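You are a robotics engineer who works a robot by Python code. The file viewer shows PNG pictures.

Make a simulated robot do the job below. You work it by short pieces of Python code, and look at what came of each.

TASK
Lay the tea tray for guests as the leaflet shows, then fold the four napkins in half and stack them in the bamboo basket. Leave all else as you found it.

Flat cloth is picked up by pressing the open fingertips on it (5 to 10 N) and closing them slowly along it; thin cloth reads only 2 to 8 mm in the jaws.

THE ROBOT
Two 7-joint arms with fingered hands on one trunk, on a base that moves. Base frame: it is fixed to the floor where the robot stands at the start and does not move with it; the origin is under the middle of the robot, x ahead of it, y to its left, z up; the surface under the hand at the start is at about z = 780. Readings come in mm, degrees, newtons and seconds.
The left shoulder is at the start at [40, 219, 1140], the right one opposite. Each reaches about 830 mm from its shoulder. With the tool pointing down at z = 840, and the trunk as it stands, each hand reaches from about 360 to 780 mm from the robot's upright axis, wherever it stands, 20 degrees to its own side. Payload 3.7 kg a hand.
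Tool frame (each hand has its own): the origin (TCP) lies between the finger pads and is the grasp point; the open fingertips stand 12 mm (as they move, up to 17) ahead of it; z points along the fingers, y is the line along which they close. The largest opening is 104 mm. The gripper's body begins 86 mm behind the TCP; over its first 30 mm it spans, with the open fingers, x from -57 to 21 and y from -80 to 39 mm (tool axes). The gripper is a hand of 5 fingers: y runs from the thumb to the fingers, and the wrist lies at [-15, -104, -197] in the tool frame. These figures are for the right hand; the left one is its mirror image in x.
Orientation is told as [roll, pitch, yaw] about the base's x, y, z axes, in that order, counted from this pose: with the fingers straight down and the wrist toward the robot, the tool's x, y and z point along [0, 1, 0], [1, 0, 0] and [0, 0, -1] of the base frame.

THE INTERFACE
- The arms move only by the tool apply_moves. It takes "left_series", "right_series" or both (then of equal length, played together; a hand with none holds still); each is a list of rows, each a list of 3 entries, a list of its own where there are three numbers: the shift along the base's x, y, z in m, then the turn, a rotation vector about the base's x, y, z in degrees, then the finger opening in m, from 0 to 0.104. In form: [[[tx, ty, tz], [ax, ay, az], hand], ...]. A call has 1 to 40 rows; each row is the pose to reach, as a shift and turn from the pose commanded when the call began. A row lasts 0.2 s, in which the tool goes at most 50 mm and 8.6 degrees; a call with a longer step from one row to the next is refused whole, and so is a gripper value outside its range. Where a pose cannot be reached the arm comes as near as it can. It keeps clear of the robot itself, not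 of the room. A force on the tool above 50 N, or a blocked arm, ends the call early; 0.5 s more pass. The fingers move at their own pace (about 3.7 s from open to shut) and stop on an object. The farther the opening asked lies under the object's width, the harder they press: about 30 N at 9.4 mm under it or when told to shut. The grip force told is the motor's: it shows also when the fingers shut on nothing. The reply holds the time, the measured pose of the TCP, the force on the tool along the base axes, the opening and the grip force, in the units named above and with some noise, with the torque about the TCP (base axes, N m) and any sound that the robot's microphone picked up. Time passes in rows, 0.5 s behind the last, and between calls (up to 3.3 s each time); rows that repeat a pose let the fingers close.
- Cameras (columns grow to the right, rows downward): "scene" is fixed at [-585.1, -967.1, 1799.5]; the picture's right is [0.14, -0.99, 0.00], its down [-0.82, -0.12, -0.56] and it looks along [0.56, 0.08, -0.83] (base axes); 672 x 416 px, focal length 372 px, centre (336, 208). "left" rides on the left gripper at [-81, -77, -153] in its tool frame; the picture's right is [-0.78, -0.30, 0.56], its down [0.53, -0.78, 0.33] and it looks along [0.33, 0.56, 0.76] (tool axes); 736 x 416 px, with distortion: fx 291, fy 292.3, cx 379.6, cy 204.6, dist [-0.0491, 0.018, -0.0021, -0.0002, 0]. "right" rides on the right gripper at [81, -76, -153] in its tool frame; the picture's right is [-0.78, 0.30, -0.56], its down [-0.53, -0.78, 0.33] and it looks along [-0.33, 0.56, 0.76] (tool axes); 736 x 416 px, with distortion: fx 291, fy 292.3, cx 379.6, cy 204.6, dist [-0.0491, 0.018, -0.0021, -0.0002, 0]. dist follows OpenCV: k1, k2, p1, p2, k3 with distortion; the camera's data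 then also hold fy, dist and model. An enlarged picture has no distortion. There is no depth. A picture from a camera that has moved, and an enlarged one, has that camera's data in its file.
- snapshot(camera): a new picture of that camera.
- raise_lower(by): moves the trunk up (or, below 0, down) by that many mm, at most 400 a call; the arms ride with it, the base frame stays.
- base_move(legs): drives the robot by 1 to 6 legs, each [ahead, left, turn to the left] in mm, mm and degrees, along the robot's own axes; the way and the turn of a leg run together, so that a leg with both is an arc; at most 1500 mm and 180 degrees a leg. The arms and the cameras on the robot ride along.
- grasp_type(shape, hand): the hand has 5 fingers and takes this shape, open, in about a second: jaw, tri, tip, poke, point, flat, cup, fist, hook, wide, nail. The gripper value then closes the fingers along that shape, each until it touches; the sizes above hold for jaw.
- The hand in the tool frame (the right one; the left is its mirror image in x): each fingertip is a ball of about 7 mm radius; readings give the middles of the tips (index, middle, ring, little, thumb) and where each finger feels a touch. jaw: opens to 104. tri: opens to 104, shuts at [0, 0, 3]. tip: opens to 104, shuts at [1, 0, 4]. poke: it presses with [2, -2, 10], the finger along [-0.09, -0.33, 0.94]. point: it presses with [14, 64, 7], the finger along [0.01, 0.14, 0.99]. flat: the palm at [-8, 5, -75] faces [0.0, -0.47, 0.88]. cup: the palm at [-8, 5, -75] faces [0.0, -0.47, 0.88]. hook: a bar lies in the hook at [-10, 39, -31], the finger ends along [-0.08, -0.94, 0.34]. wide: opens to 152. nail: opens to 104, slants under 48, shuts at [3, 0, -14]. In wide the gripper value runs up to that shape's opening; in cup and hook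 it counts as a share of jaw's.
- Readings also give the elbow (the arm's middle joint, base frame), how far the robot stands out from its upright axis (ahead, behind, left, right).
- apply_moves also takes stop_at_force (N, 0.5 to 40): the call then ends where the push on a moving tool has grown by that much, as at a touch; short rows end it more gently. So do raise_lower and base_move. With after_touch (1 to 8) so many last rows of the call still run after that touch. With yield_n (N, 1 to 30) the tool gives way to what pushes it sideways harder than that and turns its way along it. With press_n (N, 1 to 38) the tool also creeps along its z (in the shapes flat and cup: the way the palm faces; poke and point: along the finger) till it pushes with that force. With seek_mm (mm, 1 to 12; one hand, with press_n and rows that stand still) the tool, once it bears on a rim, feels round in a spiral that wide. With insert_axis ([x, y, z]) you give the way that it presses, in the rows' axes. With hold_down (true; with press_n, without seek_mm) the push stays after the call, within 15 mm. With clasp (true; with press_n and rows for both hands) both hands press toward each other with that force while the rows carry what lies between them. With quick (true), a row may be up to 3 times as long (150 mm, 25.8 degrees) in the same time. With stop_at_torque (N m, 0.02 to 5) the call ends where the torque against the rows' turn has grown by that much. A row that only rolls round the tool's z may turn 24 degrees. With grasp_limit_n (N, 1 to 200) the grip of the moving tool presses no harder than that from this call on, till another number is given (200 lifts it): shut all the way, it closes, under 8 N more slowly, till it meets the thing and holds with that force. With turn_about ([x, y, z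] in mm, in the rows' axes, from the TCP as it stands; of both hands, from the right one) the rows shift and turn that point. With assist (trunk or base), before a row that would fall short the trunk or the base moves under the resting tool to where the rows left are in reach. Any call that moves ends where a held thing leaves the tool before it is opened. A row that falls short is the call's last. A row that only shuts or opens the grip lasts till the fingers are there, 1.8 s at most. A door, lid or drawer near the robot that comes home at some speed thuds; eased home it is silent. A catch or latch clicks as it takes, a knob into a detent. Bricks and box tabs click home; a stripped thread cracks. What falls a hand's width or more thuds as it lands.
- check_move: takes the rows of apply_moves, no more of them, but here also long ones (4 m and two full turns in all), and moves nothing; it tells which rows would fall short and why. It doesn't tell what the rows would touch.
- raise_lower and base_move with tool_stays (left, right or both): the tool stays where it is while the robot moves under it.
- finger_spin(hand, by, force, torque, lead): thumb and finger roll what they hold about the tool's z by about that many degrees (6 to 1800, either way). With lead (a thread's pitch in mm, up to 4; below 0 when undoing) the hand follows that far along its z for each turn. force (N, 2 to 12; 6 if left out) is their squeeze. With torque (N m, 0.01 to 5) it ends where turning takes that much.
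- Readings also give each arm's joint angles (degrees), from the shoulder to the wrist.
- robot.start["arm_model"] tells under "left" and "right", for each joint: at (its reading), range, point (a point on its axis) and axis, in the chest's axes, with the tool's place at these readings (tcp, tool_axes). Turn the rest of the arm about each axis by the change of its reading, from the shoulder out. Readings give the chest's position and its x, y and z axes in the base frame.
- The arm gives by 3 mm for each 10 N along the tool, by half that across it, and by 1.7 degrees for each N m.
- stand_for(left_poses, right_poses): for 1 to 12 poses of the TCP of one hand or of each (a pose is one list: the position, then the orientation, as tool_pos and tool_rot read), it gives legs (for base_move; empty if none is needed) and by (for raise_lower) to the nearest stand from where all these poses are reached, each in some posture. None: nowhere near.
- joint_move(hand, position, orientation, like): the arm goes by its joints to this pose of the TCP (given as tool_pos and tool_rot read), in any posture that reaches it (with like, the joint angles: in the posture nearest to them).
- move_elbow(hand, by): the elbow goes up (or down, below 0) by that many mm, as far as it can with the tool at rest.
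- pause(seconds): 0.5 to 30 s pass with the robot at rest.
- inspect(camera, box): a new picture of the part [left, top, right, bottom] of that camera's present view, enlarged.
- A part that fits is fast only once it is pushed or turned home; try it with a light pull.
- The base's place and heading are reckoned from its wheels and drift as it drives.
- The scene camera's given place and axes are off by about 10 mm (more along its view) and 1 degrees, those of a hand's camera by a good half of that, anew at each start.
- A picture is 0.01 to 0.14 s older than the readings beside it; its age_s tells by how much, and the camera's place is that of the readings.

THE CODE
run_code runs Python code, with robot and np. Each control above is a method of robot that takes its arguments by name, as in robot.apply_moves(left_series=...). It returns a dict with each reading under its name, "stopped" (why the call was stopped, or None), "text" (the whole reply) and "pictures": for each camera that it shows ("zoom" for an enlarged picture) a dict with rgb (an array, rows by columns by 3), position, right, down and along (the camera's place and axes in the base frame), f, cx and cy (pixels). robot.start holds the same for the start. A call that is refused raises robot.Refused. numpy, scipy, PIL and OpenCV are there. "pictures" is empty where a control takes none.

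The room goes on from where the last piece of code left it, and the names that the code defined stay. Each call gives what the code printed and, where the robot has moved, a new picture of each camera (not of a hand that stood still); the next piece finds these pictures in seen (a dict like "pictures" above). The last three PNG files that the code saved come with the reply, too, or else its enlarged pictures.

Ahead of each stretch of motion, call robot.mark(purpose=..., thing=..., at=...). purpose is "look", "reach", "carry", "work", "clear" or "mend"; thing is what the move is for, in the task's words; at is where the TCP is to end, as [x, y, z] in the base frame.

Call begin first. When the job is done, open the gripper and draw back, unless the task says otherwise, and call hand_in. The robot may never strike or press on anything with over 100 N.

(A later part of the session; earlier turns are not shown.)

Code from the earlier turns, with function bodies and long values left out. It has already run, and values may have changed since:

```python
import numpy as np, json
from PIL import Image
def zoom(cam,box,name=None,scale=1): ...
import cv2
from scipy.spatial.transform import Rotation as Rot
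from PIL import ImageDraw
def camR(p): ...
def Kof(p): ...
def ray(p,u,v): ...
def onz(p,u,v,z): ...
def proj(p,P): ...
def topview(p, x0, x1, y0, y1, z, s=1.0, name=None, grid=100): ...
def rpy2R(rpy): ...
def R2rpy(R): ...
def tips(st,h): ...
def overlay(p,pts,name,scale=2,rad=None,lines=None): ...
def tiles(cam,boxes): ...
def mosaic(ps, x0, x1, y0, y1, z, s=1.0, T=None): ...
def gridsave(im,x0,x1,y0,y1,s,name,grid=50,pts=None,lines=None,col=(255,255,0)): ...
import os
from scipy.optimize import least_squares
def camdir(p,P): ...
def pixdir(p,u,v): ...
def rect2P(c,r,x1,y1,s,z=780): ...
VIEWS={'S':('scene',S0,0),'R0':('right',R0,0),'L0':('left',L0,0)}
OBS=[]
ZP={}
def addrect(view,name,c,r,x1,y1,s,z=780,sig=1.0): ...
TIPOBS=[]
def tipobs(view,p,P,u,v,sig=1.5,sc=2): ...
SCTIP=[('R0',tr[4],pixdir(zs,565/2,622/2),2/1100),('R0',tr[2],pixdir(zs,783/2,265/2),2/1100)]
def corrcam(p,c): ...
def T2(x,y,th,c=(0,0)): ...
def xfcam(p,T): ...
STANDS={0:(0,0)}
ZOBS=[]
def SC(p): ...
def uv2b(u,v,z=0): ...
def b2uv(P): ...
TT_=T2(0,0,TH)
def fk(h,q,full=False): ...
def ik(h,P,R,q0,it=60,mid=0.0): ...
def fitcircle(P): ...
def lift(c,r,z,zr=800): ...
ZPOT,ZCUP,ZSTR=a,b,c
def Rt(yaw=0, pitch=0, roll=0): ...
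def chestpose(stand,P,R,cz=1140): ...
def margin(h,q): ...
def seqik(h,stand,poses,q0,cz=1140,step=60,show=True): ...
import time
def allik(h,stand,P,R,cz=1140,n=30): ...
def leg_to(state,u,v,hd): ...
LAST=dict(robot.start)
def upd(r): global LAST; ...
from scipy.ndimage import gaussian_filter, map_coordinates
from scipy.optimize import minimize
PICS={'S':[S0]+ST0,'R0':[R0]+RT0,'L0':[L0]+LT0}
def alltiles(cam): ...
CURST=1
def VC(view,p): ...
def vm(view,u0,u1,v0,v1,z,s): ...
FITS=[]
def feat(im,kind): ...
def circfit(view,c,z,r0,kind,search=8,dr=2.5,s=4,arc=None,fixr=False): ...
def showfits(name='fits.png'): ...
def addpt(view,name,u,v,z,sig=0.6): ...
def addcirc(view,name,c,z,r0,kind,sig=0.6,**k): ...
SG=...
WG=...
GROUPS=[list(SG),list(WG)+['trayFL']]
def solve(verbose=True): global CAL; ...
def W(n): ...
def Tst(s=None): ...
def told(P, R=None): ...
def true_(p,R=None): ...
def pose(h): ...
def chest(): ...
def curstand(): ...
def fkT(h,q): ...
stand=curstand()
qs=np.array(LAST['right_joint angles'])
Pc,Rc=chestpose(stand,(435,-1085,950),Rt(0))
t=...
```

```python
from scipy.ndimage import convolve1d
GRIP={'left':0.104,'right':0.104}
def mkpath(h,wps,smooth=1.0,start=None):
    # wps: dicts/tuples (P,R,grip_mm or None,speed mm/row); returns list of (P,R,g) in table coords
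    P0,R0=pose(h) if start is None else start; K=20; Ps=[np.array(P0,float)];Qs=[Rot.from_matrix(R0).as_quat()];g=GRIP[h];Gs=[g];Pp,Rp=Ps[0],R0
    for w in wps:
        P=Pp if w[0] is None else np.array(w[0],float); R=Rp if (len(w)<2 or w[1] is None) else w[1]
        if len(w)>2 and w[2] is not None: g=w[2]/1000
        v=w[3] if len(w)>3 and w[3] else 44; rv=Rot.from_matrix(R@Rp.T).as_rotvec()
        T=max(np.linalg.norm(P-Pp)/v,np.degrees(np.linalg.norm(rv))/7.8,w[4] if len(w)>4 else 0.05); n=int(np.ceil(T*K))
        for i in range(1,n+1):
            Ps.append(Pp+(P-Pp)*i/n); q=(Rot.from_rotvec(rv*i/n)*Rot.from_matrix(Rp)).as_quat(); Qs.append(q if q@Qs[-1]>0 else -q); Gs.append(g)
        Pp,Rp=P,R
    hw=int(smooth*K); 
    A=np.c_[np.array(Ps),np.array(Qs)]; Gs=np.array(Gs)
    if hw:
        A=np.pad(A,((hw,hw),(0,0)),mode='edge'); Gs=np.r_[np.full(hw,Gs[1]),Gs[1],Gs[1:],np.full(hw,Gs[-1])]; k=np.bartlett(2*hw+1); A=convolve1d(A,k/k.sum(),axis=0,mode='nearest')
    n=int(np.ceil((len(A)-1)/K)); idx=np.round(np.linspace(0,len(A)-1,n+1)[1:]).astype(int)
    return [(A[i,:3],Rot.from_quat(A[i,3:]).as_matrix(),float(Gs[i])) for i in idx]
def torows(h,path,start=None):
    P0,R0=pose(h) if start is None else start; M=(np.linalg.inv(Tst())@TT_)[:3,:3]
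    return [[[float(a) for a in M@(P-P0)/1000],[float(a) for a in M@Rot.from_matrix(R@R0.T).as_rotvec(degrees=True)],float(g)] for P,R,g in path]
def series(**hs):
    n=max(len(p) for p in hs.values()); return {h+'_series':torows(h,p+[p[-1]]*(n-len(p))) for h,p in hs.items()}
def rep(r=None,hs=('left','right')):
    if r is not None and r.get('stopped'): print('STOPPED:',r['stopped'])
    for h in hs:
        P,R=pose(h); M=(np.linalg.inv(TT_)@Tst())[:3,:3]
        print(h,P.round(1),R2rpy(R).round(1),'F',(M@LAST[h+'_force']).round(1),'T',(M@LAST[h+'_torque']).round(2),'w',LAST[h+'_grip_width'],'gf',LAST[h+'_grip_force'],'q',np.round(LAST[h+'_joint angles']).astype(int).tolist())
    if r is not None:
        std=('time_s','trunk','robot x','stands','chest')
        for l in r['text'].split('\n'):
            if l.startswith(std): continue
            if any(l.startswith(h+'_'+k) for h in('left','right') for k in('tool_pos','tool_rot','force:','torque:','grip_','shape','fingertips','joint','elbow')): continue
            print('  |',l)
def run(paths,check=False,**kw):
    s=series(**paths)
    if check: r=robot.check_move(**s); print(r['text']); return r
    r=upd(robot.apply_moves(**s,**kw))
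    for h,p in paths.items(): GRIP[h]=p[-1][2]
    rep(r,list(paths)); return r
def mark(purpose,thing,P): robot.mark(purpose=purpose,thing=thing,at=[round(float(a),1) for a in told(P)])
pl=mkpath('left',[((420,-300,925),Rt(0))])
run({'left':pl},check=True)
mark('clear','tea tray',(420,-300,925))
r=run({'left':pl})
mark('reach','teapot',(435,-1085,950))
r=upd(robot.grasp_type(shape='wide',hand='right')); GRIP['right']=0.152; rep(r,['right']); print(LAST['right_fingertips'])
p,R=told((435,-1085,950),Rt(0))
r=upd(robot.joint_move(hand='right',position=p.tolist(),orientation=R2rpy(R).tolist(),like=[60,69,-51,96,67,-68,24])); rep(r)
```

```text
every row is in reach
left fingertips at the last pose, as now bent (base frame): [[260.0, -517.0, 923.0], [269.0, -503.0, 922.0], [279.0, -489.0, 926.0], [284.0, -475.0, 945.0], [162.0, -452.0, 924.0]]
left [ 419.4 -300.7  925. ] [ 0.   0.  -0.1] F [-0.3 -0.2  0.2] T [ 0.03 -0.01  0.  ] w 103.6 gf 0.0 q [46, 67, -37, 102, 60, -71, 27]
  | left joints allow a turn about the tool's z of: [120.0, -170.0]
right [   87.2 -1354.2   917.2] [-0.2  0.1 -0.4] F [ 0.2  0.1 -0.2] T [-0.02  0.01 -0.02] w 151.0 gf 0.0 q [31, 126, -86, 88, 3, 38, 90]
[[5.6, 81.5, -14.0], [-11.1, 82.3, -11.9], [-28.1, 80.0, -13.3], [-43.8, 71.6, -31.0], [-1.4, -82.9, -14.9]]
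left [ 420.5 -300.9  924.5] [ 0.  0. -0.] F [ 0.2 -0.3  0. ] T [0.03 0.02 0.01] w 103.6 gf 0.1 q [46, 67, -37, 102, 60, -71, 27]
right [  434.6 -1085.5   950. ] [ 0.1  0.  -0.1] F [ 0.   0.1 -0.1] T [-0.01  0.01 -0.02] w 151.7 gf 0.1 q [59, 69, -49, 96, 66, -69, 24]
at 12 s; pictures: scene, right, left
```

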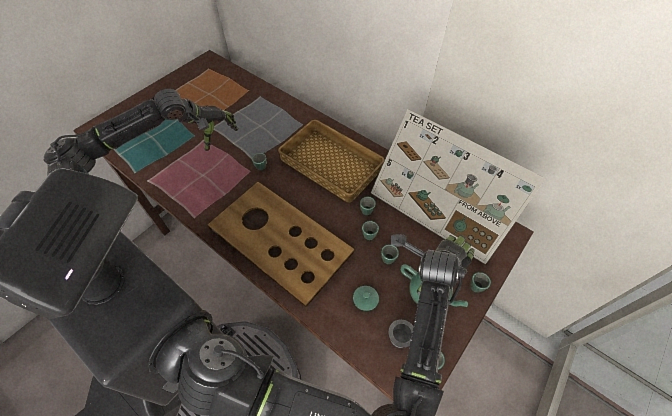

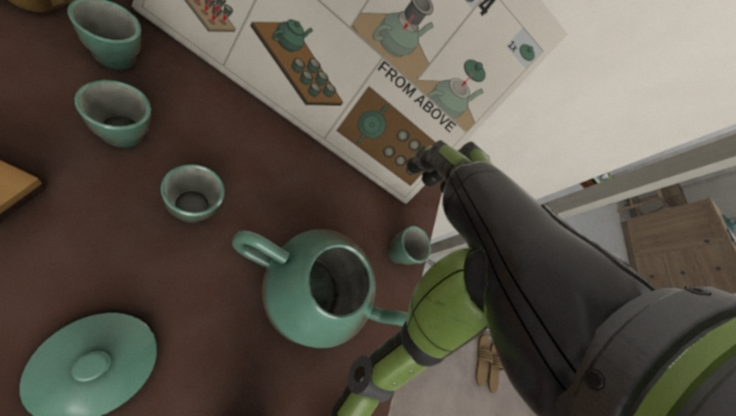

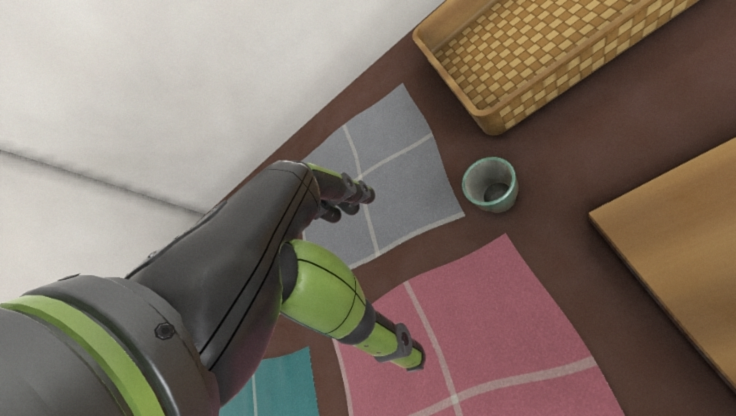

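```python
def newview(name,cam):
    p=robot.snapshot(camera=cam)['pictures'][cam]
    if cam!='scene': VIEWS[name]=(cam,p,CURST)
    PICS[name]=[p]+alltiles(cam); return p
newview('R2','right'); newview('L2','left'); newview('S2','scene')
for n in ('cupA','cupB','cupC'): addcirc('R2',n,W(n)[:2],824.7,21.7,'green_in',search=6,dr=1.5)
addcirc('R2','lid',W('lid')[:2],790,37,'green_out',search=6)
addcirc('R2','potrim',W('potrim')[:2],868,30,'green_in',search=10,dr=3)
addcirc('L2','cup1',W('cup1')[:2],824.7,21.7,'green_in',search=6,dr=1.5)
showfits()
a=vm('L2',200,800,-600,0,780,1.4); b=vm('S1',200,800,-600,0,780,1.4)
gridsave(a,200,800,-600,0,1.4,'z1.png'); gridsave(b,200,800,-600,0,1.4,'z2.png')
Image.fromarray(np.hstack([np.array(Image.open('z2.png')),np.array(Image.open('z1.png'))])).save('z1.png'); os.remove('z2.png')
ZP2=zoom('right',[215,210,435,360],'z3.png',2)
```

```text
at 12 s; pictures: fits.png, z1.png, z3.png
```

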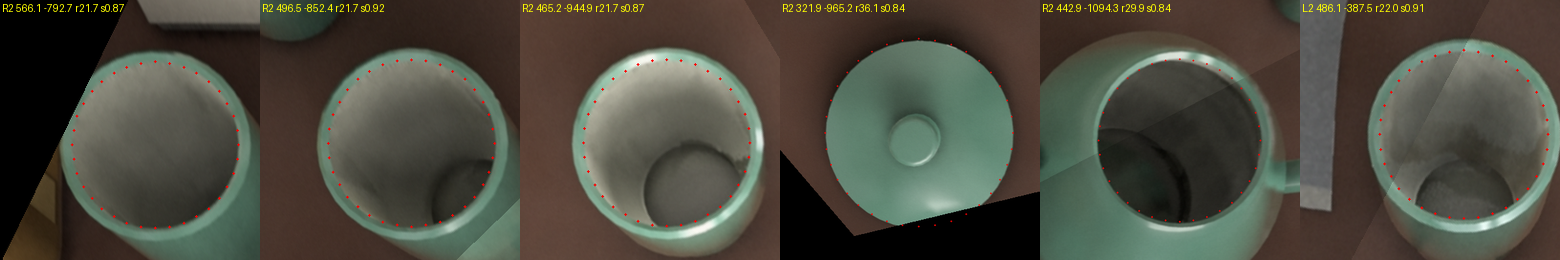

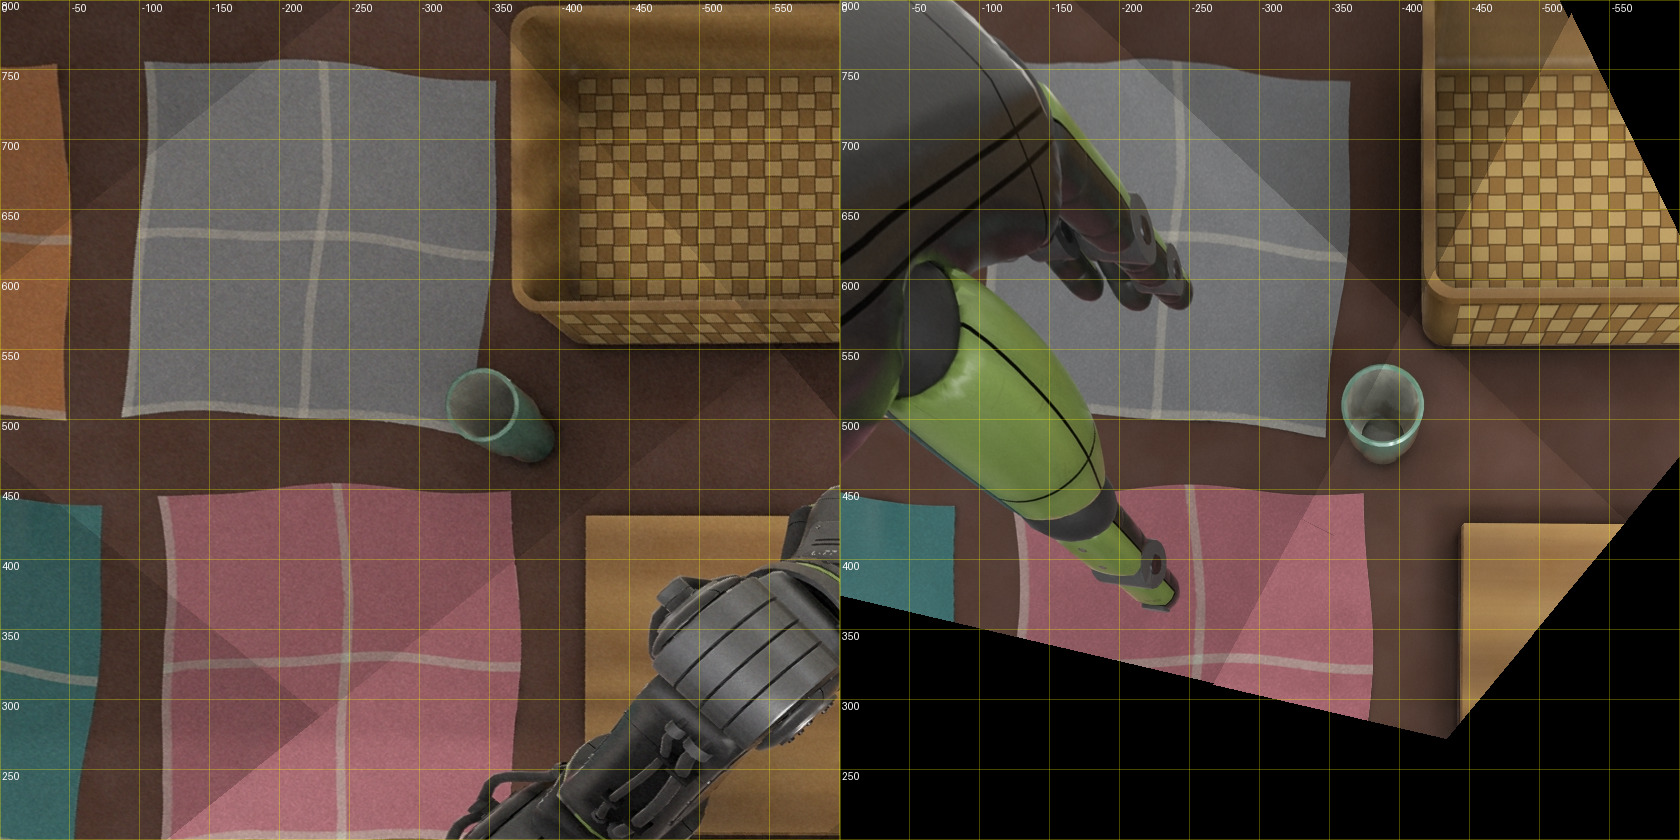

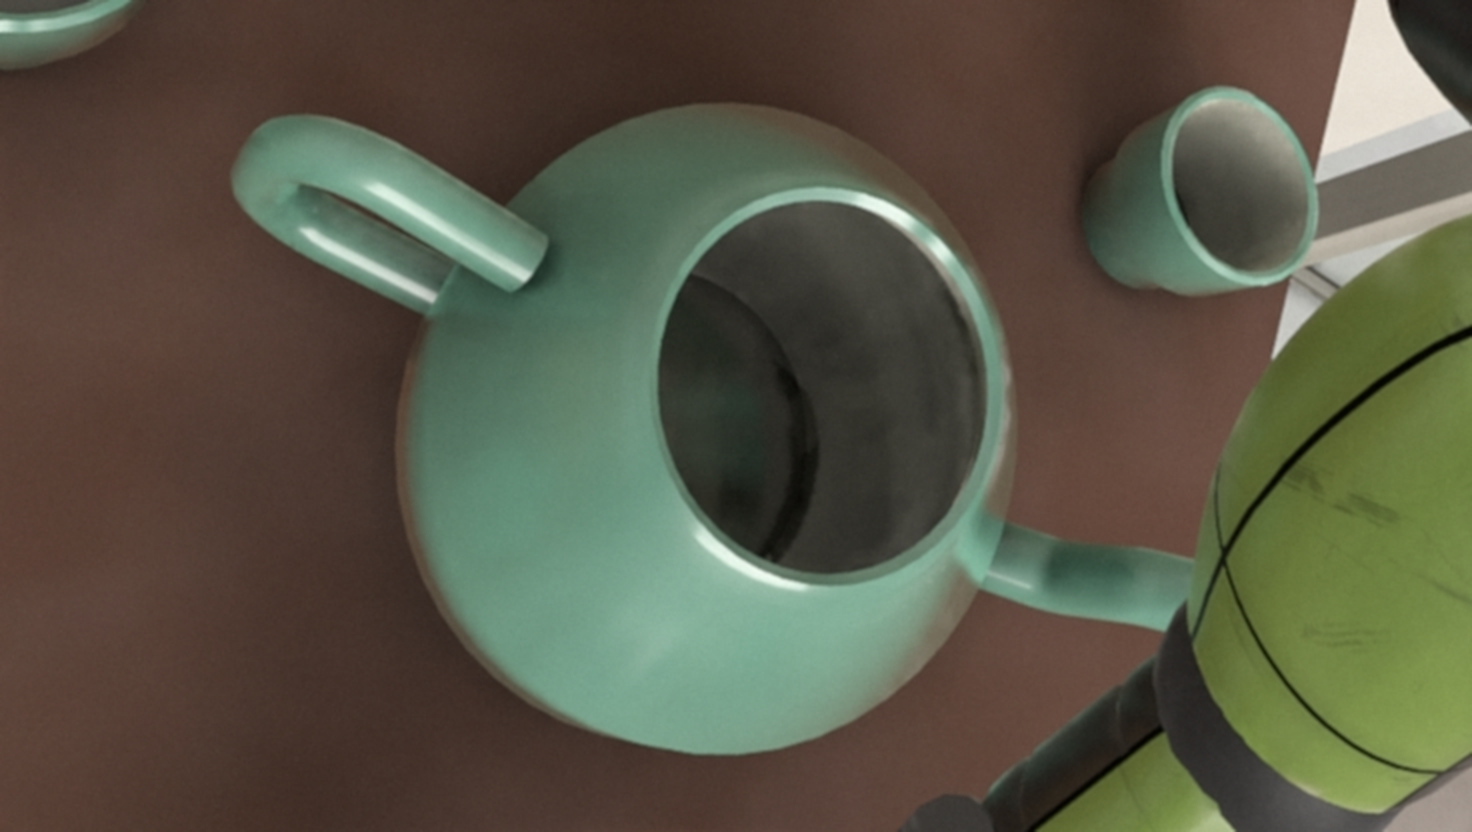

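```python
def addr(view,name,c,r,u1,v1,s,z=780,sig=0.8):
    P=rect2P(c,r,u1,v1,s,z); addpt(view,name,P[0],P[1],z,sig)
for n,a,b in [('pinkFR',(511,491),(524,493)),('grayFR',(496,81),(510,82)),('grayFm',(323,60),(337,61)),('grayNm',(304,415),(317,419)),('pinkFm',(337,484),(349,484)),('pinkC',(346,657),(359,659)),('tealFR',(102,505),(115,506)),('trayFL',(586,516),(624,523))]:
    addr('S1',n,*a,800,0,1.4); addr('L2',n,*b,800,0,1.4); ZP.setdefault(n,(2,1))
addcirc('R2','cupD',W('cupD')[:2]+[-4,-4],824.7,21.7,'green_in',search=6,dr=1.5); FITS.clear()
solve()
for n in list(SG)+['big','lid','potrim','str']: print(n,W(n))
def ring(c,r,z,n=60): 
    a=np.linspace(0,2*np.pi,n); return np.array([uv2b(c[0]+r*np.cos(t),c[1]+r*np.sin(t),z) for t in a])
pc=W('potrim')
# outline points of the belly, picked in the two enlarged pictures
oS=[(352,455),(362,530),(400,605),(480,690),(570,742),(660,760),(760,745),(850,693),(935,580),(955,490),(940,385),(890,300),(800,225),(700,178),(610,170),(520,188),(372,350)]
oR=[(397,450),(410,540),(460,640),(540,705),(640,745),(730,755),(820,735),(900,685),(960,610),(1015,460),(720,102),(640,115),(560,160),(420,335)]
qS=SC(ZPOT); qR=VC('R2',ZP2)
for z in (800,805,810,815,820,825):
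    o=[]
    for q,pts in ((qS,oS),(qR,oR)):
        P=np.array([b2uv(onz(q,(u+.5)/2-.5,(v+.5)/2-.5,z)) for u,v in pts]); c,r=fitcircle(P); o.append((c.round(1),round(r,1),round(np.std(np.linalg.norm(P[:,:2]-c,axis=1)),2)))
    print(z,o)
def tri(obs):
    A=np.zeros((3,3));b=np.zeros(3)
    for q,u,v in obs:
        o,d=ray(q,u,v); M=np.eye(3)-np.outer(d,d); A+=M;b+=M@o
    return b2uv(np.linalg.solve(A,b))
h2=lambda q,u,v:(q,(u+.5)/2-.5,(v+.5)/2-.5)
print('handle root',tri([h2(qS,455,265),h2(qR,532,262)]),'handle low',tri([h2(qS,385,315),h2(qR,445,288)]),'spout root',tri([h2(qS,897,642),h2(qR,990,555)]))
overlay(qS,None,'z1.png',2,lines=[ring(pc,30,pc[2]),ring(pc,58,812),ring(pc,40,778)])
overlay(qR,None,'z2.png',2,lines=[ring(pc,30,pc[2]),ring(pc,58,812),ring(pc,40,778)])
```

```text
cost 13.7 n 340
scene [-0.75 -1.5   5.87 -0.16 -0.36 -0.42]
right [ 1.34 -5.26 -7.16  0.44 -0.37  0.31]
left [ -0.37  -5.2  -10.62   0.13   0.06  -0.44]
tz 779.7525185823126
st {0: array([0., 0., 0.]), 1: array([5.86, 9.18, 0.87])}
  R0 [ 0.14  1.39 -1.11  0.08 -0.02 -0.05]
  L0 [-0.32 -1.69  0.13 -0.04  0.05  0.04]
  R1 [-0.26  0.22 -0.35  0.    0.02  0.01]
  L1 [-2.09 -2.92  0.3  -0.09 -0.03 -0.05]
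  R2 [ 0.35  0.63  1.63  0.01 -0.03  0.06]
  L2 [ 1.99  1.03 -0.29  0.05 -0.01  0.03]
big []
cupA [ 568.51 -782.8   825.59]
cupB [ 498.94 -843.02  825.61]
cupC [ 467.94 -936.01  825.62]
cupD [  553.29 -1183.53   825.61]
cupE [  292.45 -1186.68   825.62]
cup1 [ 486.55 -378.21  825.63]
big [ 311.88 -531.78  802.12]
lid [ 323.99 -956.84  790.37]
potrim [  445.2  -1085.13   871.12]
str [  296.35 -1090.51   821.75]
800 [(array([  459.4, -1084. ]), np.float64(62.3), np.float64(1.76)), (array([  454.8, -1095.9]), np.float64(65.4), np.float64(1.29))]
805 [(array([  457. , -1084.2]), np.float64(62.0), np.float64(1.75)), (array([  453.4, -1094.2]), np.float64(64.4), np.float64(1.27))]
810 [(array([  454.6, -1084.4]), np.float64(61.6), np.float64(1.74)), (array([  451.9, -1092.6]), np.float64(63.3), np.float64(1.25))]
815 [(array([  452.2, -1084.6]), np.float64(61.3), np.float64(1.73)), (array([  450.4, -1090.9]), np.float64(62.3), np.float64(1.23))]
820 [(array([  449.8, -1084.8]), np.float64(61.0), np.float64(1.72)), (array([  448.9, -1089.2]), np.float64(61.2), np.float64(1.21))]
825 [(array([  447.4, -1085. ]), np.float64(60.7), np.float64(1.71)), (array([  447.4, -1087.6]), np.float64(60.2), np.float64(1.19))]
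handle root [  445.55 -1035.85   849.59] handle low [  442.28 -1028.51   821.25] spout root [  440.67 -1142.53   834.62]
at 12 s; pictures: z1.png, z2.png
```

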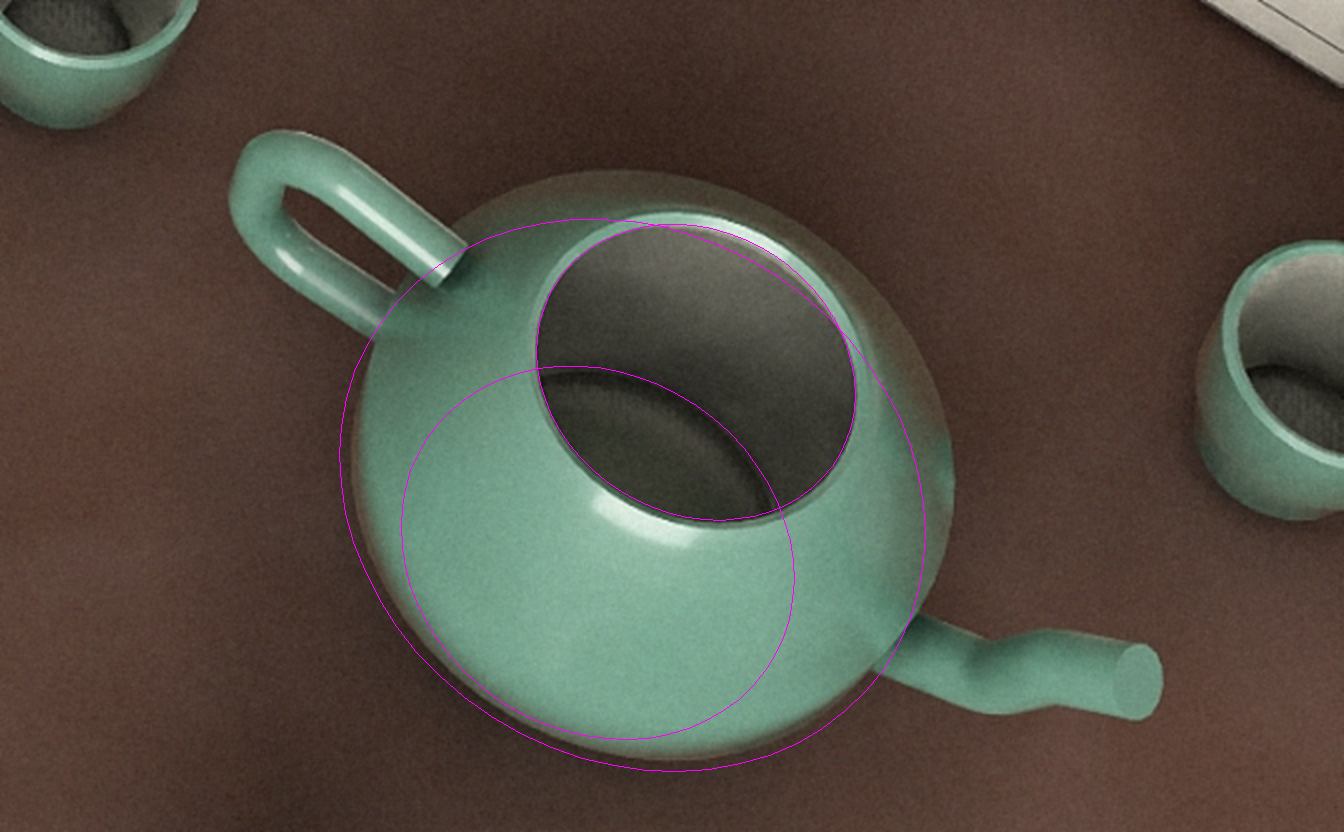

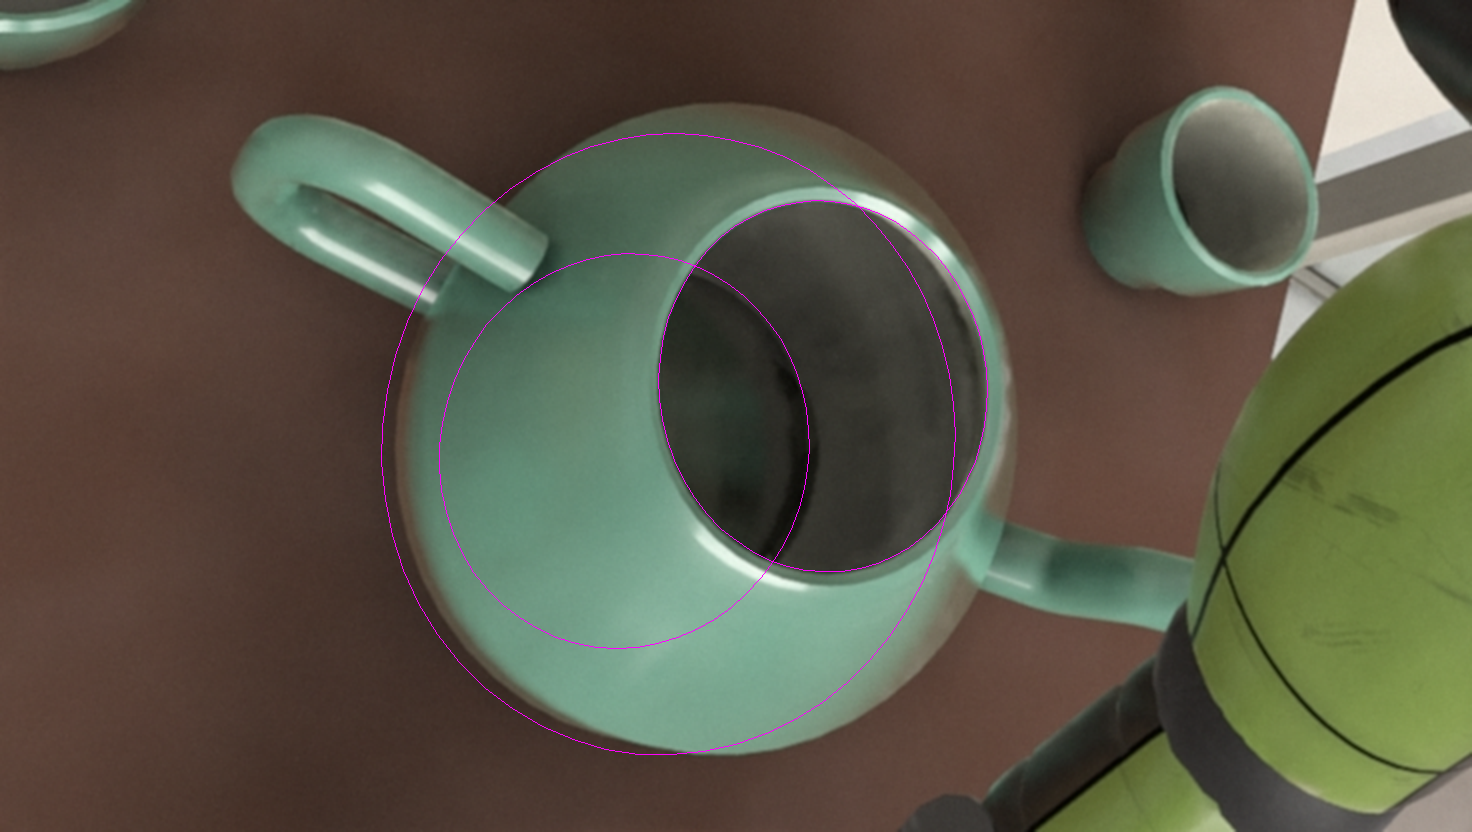

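```python
for z in range(795,872,5):
    o=[]
    for q,pts in ((qS,oS),(qR,oR)):
        P=np.array([b2uv(onz(q,(u+.5)/2-.5,(v+.5)/2-.5,z)) for u,v in pts]); o.append(round(np.min(np.linalg.norm(P[:,:2]-pc[:2],axis=1)),1))
    print(z,o)
print('handle outer',tri([h2(qS,262,180),h2(qR,265,165)]))
# spout tip from scene + R0? use plane through the axis
for z in (865,870,875,880): print(z,b2uv(onz(qS,1138/2,681/2,z)))
print(CAL['TT']['R2'])
```

```text
795 [np.float64(47.8), np.float64(51.6)]
800 [np.float64(49.9), np.float64(52.8)]
805 [np.float64(51.9), np.float64(53.9)]
810 [np.float64(54.0), np.float64(54.8)]
815 [np.float64(56.0), np.float64(55.6)]
820 [np.float64(56.6), np.float64(56.3)]
825 [np.float64(56.6), np.float64(56.8)]
830 [np.float64(56.7), np.float64(56.6)]
835 [np.float64(56.9), np.float64(56.5)]
840 [np.float64(55.6), np.float64(55.2)]
845 [np.float64(52.9), np.float64(52.8)]
850 [np.float64(50.2), np.float64(49.8)]
855 [np.float64(47.4), np.float64(46.8)]
860 [np.float64(44.7), np.float64(43.8)]
865 [np.float64(42.0), np.float64(40.9)]
870 [np.float64(39.3), np.float64(38.0)]
handle outer [ 444.84 -993.11  832.49]
865 [  445.84 -1180.21   865.  ]
870 [  443.34 -1179.92   870.  ]
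875 [  440.83 -1179.64   875.  ]
880 [  438.33 -1179.35   880.  ]
[[ 1.   -0.02 -0.   -2.77]
 [ 0.02  1.   -0.   16.61]
 [ 0.    0.    1.    1.97]
 [ 0.    0.    0.    1.  ]]
at 12 s; pictures: none, as the robot has not moved
```

```python
z=zoom('scene',[170,88,262,158]); q=SC(z)
Pt,Rr=pose('left')
def tl(x,y,z): return uv2b(*(Pt+Rr@np.array([x,y,z])))
lines=[[tl(-5,y,zz) for y in (-100,100)] for zz in (0,-25,-50,-75,-100)]+[[tl(-5,y,zz) for zz in (0,-100)] for y in (-100,-50,0,50,100)]
overlay(q,[tl(*t) for t in LAST['left_fingertips']],'z1.png',2,7,lines)
z=zoom('scene',[385,225,480,300],'z2.png',2)
```

```text
at 12 s; pictures: z1.png, z2.png
```

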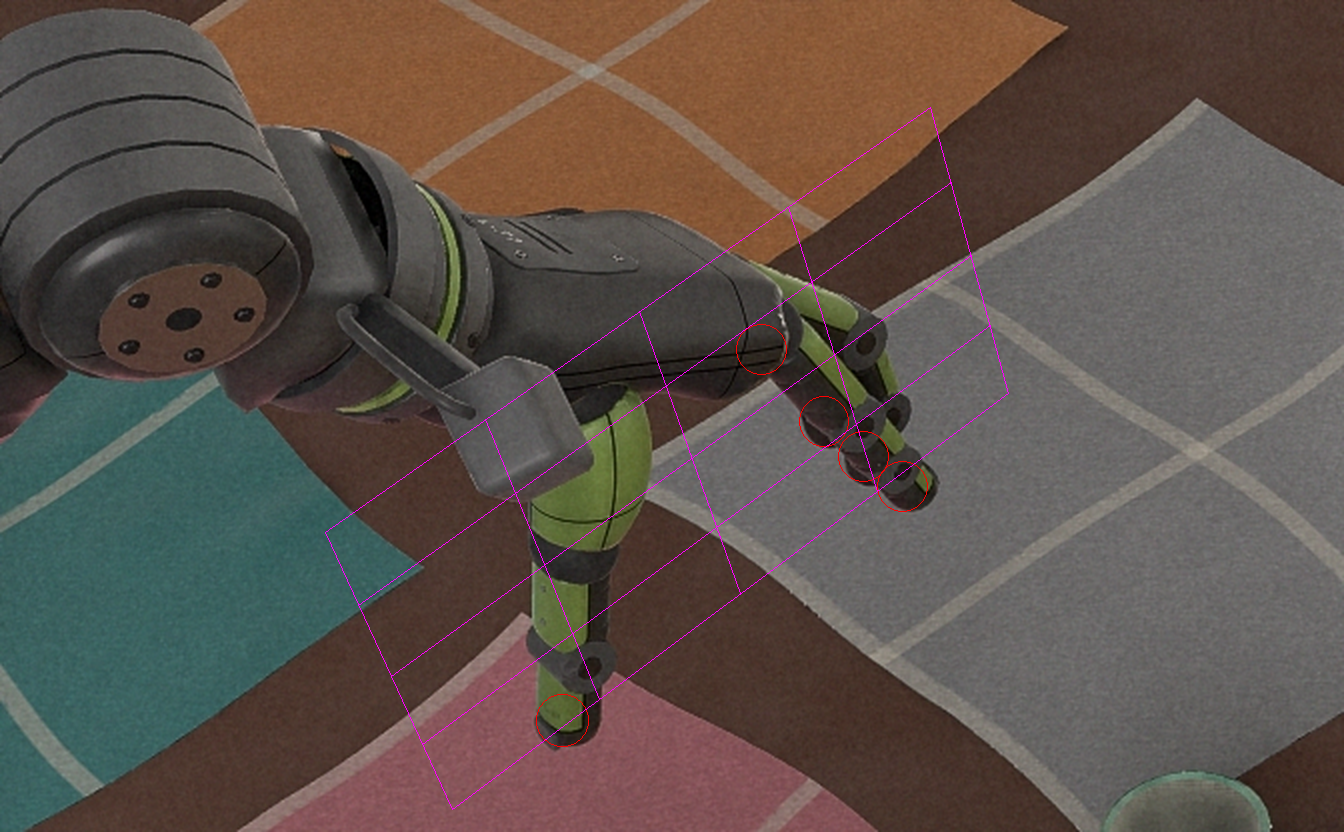

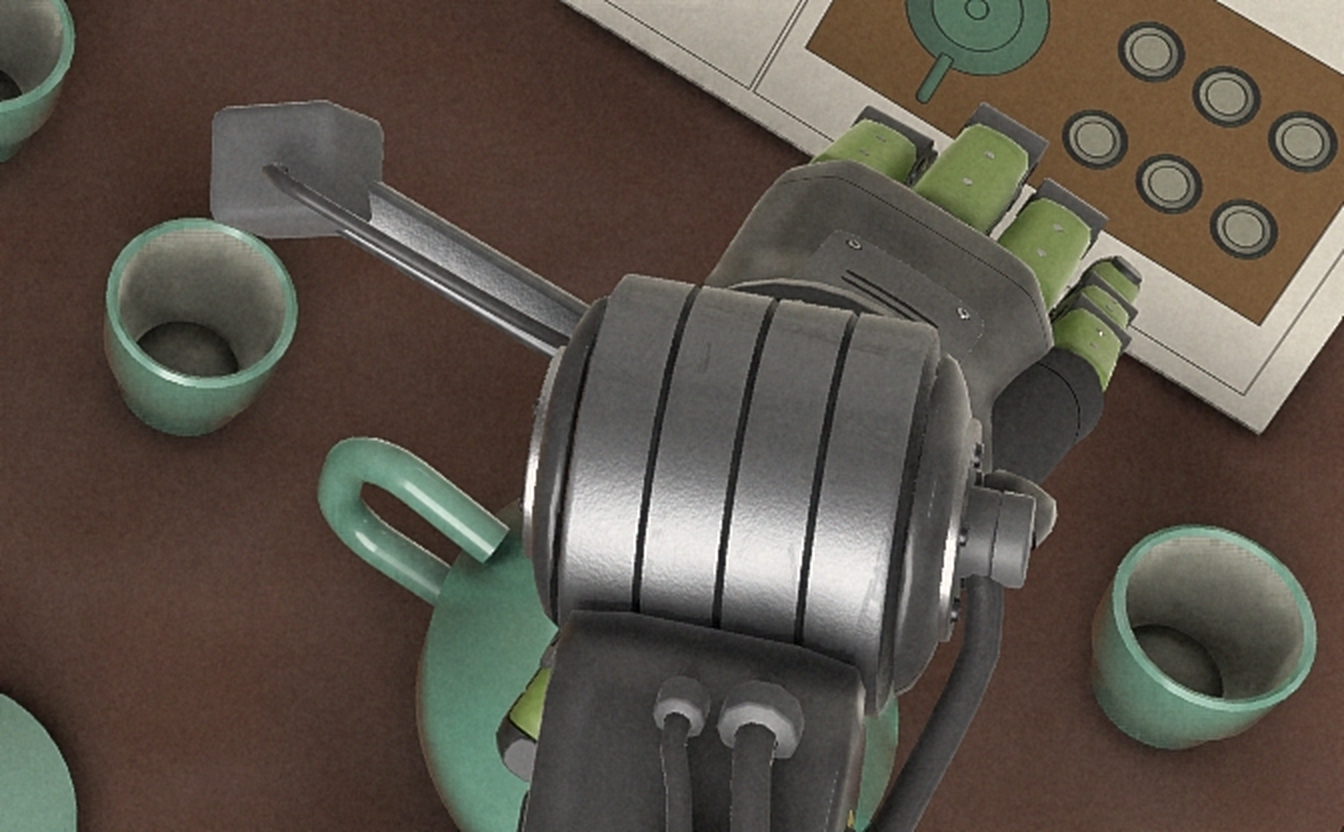

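```python
ACT={'left':'L2','right':'R2'}
def Th(h): 
    v=ACT.get(h); return CAL['TT'][v] if v in CAL['TT'] else Tst()
def pose(h):
    Ti=np.linalg.inv(TT_)@Th(h); return Ti[:3,:3]@np.array(LAST[h+'_tool_pos'])+Ti[:3,3], Ti[:3,:3]@rpy2R(LAST[h+'_tool_rot'])
def torows(h,path,start=None):
    P0,R0=pose(h) if start is None else start; M=(np.linalg.inv(Th(h))@TT_)[:3,:3]
    return [[[float(a) for a in M@(P-P0)/1000],[float(a) for a in M@Rot.from_matrix(R@R0.T).as_rotvec(degrees=True)],float(g)] for P,R,g in path]
def hold(h,g,n):
    GRIP[h]=g/1000; return [[[0,0,0],[0,0,0],g/1000]]*n
rep(None,['right'])
pc=W('potrim'); Rg=Rt(0,-6)
G=np.array([pc[0]+3,pc[1]+5,825.5]); print(G)
p=mkpath('right',[(G+[0,0,65],Rg,None,30),(G,Rg,None,15)])
mark('reach','teapot',G)
r=run({'right':p},stop_at_force=5)
print(LAST['right_fingertips'])
```

```text
right [  437.5 -1077.    951.6] [ 0.1 -0.   0.1] F [ 0.   0.1 -0.1] T [-0.01  0.01 -0.02] w 151.7 gf 0.1 q [59, 69, -49, 96, 66, -69, 24]
[  448.2  -1080.13   825.5 ]
right [  448.6 -1079.9   824.9] [-0.1 -5.8  0.3] F [-0.2  0.1  0.2] T [-0.01  0.01 -0.02] w 151.7 gf 0.0 q [43, 67, -52, 93, 53, -44, 30]
  | right joints allow a turn about the tool's z of: [160.0, -100.0]
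[[6.2, 83.2, -14.4], [-11.2, 82.8, -12.5], [-27.9, 82.4, -16.9], [-44.6, 75.8, -34.4], [0.2, -82.8, -15.2]]
at 18 s; pictures: scene, right
```

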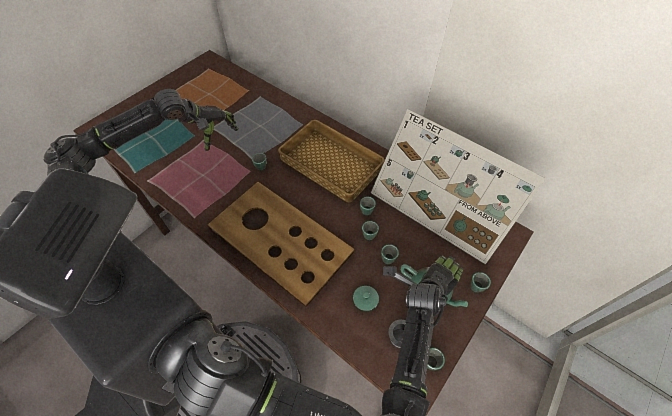

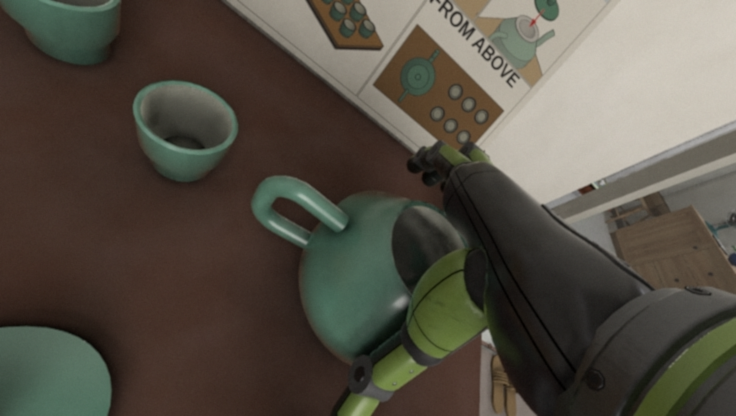

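```python
newview('R3','right')
addcirc('R3','cupC',W('cupC')[:2],W('cupC')[2],21.7,'green_in',search=5,dr=1.5); showfits()
def potlines(c,dz=0): return [ring(c,30,871+dz),ring(c,56.6,836+dz),ring(c,56.6,819+dz)]
ZP3=zoom('right',[230,150,500,400]); overlay(VC('R3',ZP3),None,'z1.png',2,lines=potlines(pc))
print(W('cupC'))
mark('reach','teapot',G)
r=upd(robot.apply_moves(right_series=hold('right',95,3),grasp_limit_n=22)); print(r['text'])
```

```text
[ 467.94 -936.01  825.62]
time_s: 19.5
left_tool_pos: [213.3, -483.5, 924.3]
left_tool_rot: [0.0, 0.0, -30.7]
left_force: [-0.2, -0.3, 0.1]
left_mean force: [-0.06, -0.22, 0.01]
left_torque: [0.04, -0.01, 0.02]
left_grip_width: 103.6
left_grip_force: 0.1
left_shape: jaw
left_fingertips: [[-5.8, 57.8, 3.4], [11.6, 59.2, 3.4], [28.1, 60.2, 0.7], [43.5, 57.4, -19.1], [-0.2, -59.7, 3.0]]
left_joint angles: [45.8, 66.5, -37.0, 102.2, 59.9, -70.7, 27.0]
left_elbow: [-40.9, -188.2, 1056.1]
right_tool_pos: [-167.2, -1174.7, 826.0]
right_tool_rot: [0.0, -5.9, -30.7]
right_force: [-0.3, -1.9, 3.5]
right_mean force: [0.05, -0.57, 2.12]
right_torque: [0.1, -0.04, -0.01]
right_grip_width: 107.7
right_grip_force: 21.6
right_shape: wide
right_fingertips: [[5.6, 59.7, 2.4], [-11.3, 58.1, 2.7], [-27.7, 55.1, -0.1], [-43.1, 50.4, -15.6], [2.5, -62.4, -0.1]]
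right_touch: [[5.7, 52.7, -6.2], [-10.7, 54.0, 3.0], [-26.4, 51.0, -2.1], -, [0.6, -56.5, -10.9]]
right_joint angles: [43.0, 67.5, -52.4, 92.8, 53.4, -44.6, 29.7]
right_elbow: [-565.1, -1053.0, 1049.0]
right joints allow a turn about the tool's z of: [160.0, -100.0]
trunk travel left (down, up): [-377.0, 94.0]
robot x, y, heading: [-429.3, -547.9, -30.6]
stands out: [620.0, 360.0, 580.0, 580.0]
chest position: [-427.2, -546.3, 1139.9]
chest axes: [[0.8594, -0.5113, -0.0012], [0.5113, 0.8594, 0.0], [0.0011, -0.0006, 1.0]]
at 20 s; pictures: scene, right, fits.png, z1.png
```

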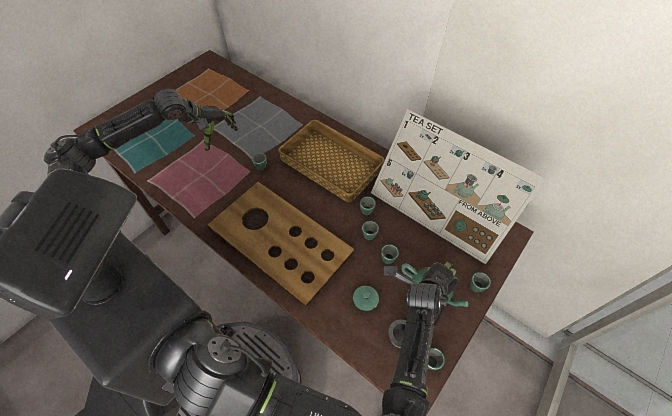

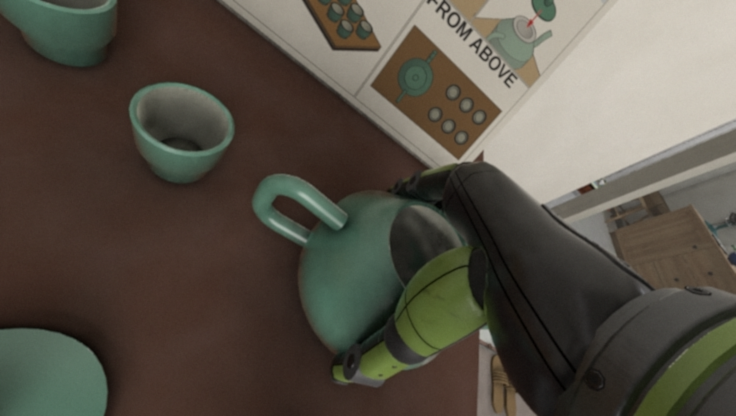

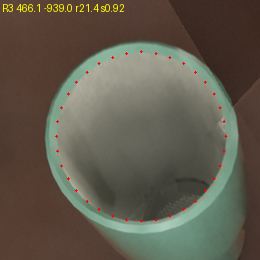

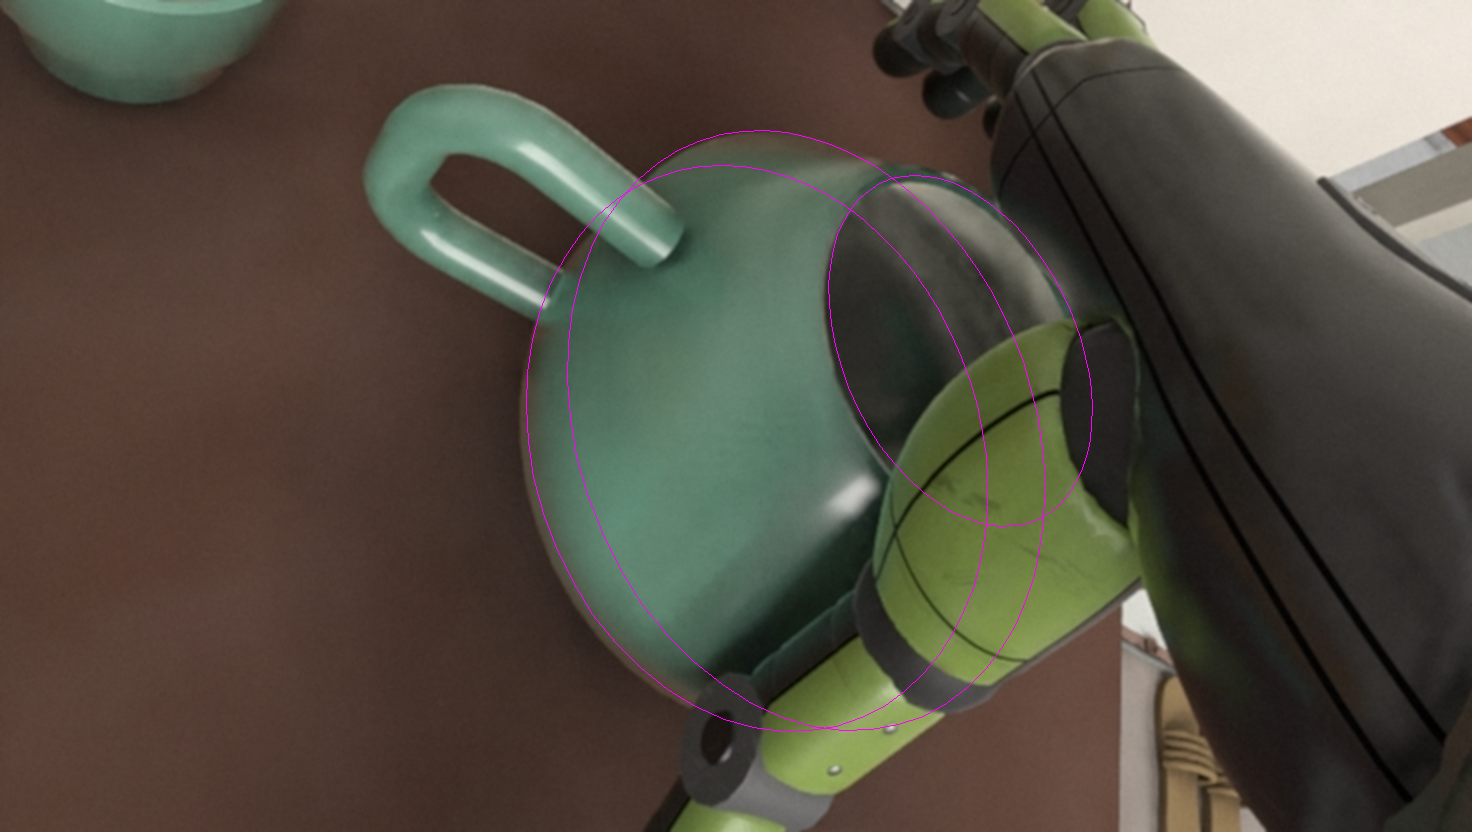

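```python
ZP3b=zoom('right',[230,150,500,400]); Pg,Rg_=pose('right')
mark('carry','teapot',Pg+[0,0,40])
r=run({'right':mkpath('right',[(Pg+[0,0,10],None,None,6),(Pg+[0,0,40],None,None,15)])})
ZP4=zoom('right',[230,150,500,400])
Image.fromarray(np.vstack([ZP3b['rgb'],ZP4['rgb']])).save('z1.png')
```

```text
right [  448.5 -1080.    864.3] [ 0.  -5.8  0.3] F [-0.4  0.2 -3.5] T [ 0.   -0.02 -0.03] w 108.1 gf 22.3 q [46, 69, -51, 96, 56, -50, 29]
  | right_touch: [[7.2, 52.3, -3.8], [-9.7, 53.3, 3.0], [-26.0, 49.8, -1.5], -, [-0.8, -57.5, -11.3]]
  | right joints allow a turn about the tool's z of: [170.0, -110.0]
at 21 s; pictures: scene, right, z1.png
```

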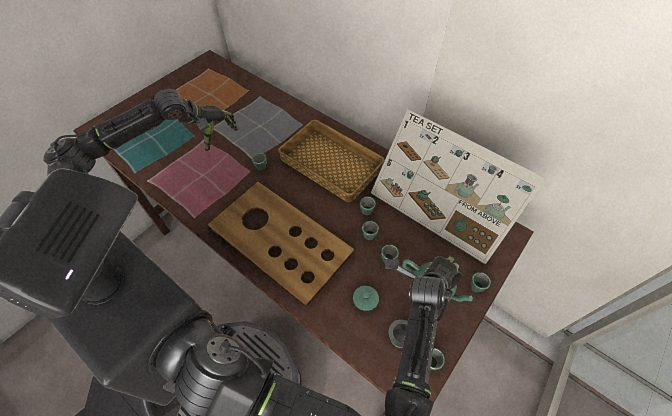

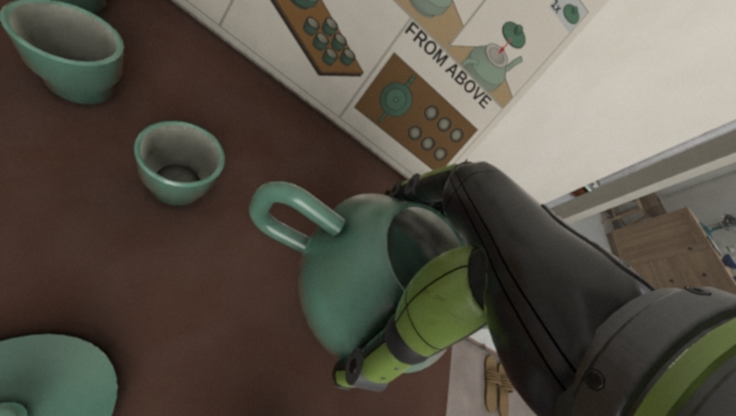

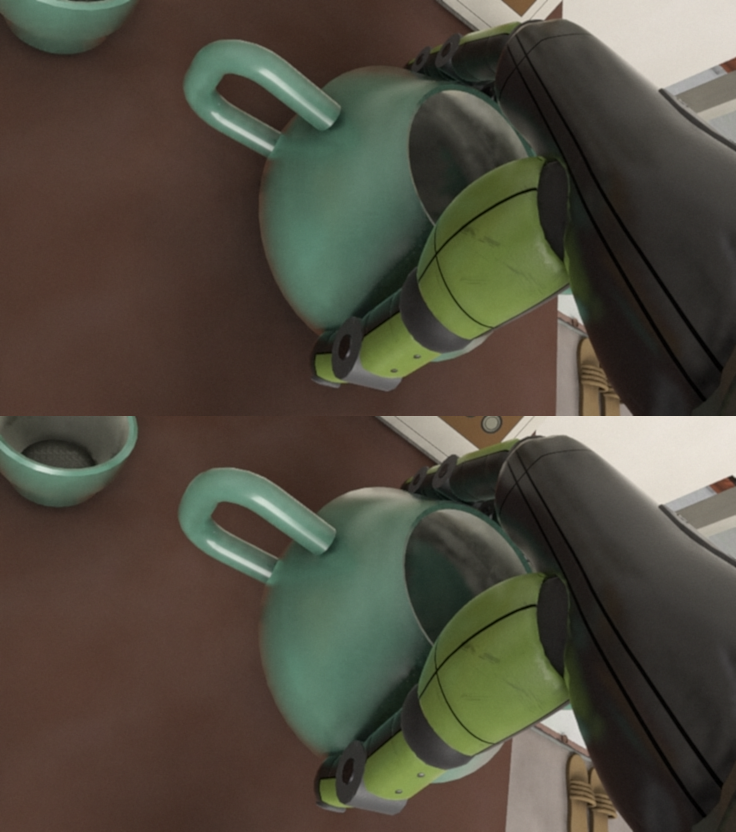

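```python
def Rz(a): return Rot.from_euler('z',a,degrees=True).as_matrix()
off=np.array([Pg[0]-pc[0]+1.5,Pg[1]-pc[1]-0.5,0])
Wb=W('big'); Tg=np.r_[Wb[:2],876]+Rz(90)@off; print(Tg)
p=mkpath('right',[((440,-1060,905),Rz(3)@Rg_,None,22),((335,-620,905),Rz(82)@Rg_,None,36),(Tg,Rz(90)@Rg_,None,25)],smooth=1.5)
print(len(p)); c=run({'right':p},check=True)
if 'every row is in reach' in c['text']:
    mark('carry','teapot',Tg); r=run({'right':p})
```

```text
[ 308.28 -526.22  876.  ]
22
every row is in reach
right fingertips at the last pose, as now bent (base frame): [[21.0, -573.0, 879.0], [36.0, -583.0, 877.0], [48.0, -594.0, 880.0], [59.0, -606.0, 897.0], [-35.0, -681.0, 870.0]]
right [ 308.7 -525.7  877.6] [-0.  -6.1 90. ] F [-0.3  0.1 -3.6] T [ 0.01  0.01 -0.02] w 105.0 gf 21.9 q [63, 9, -70, 91, 74, -62, -17]
  | right_touch: [[5.5, 46.9, -9.6], [-9.1, 52.9, 2.9], [-26.0, 50.3, -2.2], -, [-0.3, -57.0, -16.4]]
  | right joints allow a turn about the tool's z of: [150.0, -90.0]
at 26 s; pictures: scene, right
```

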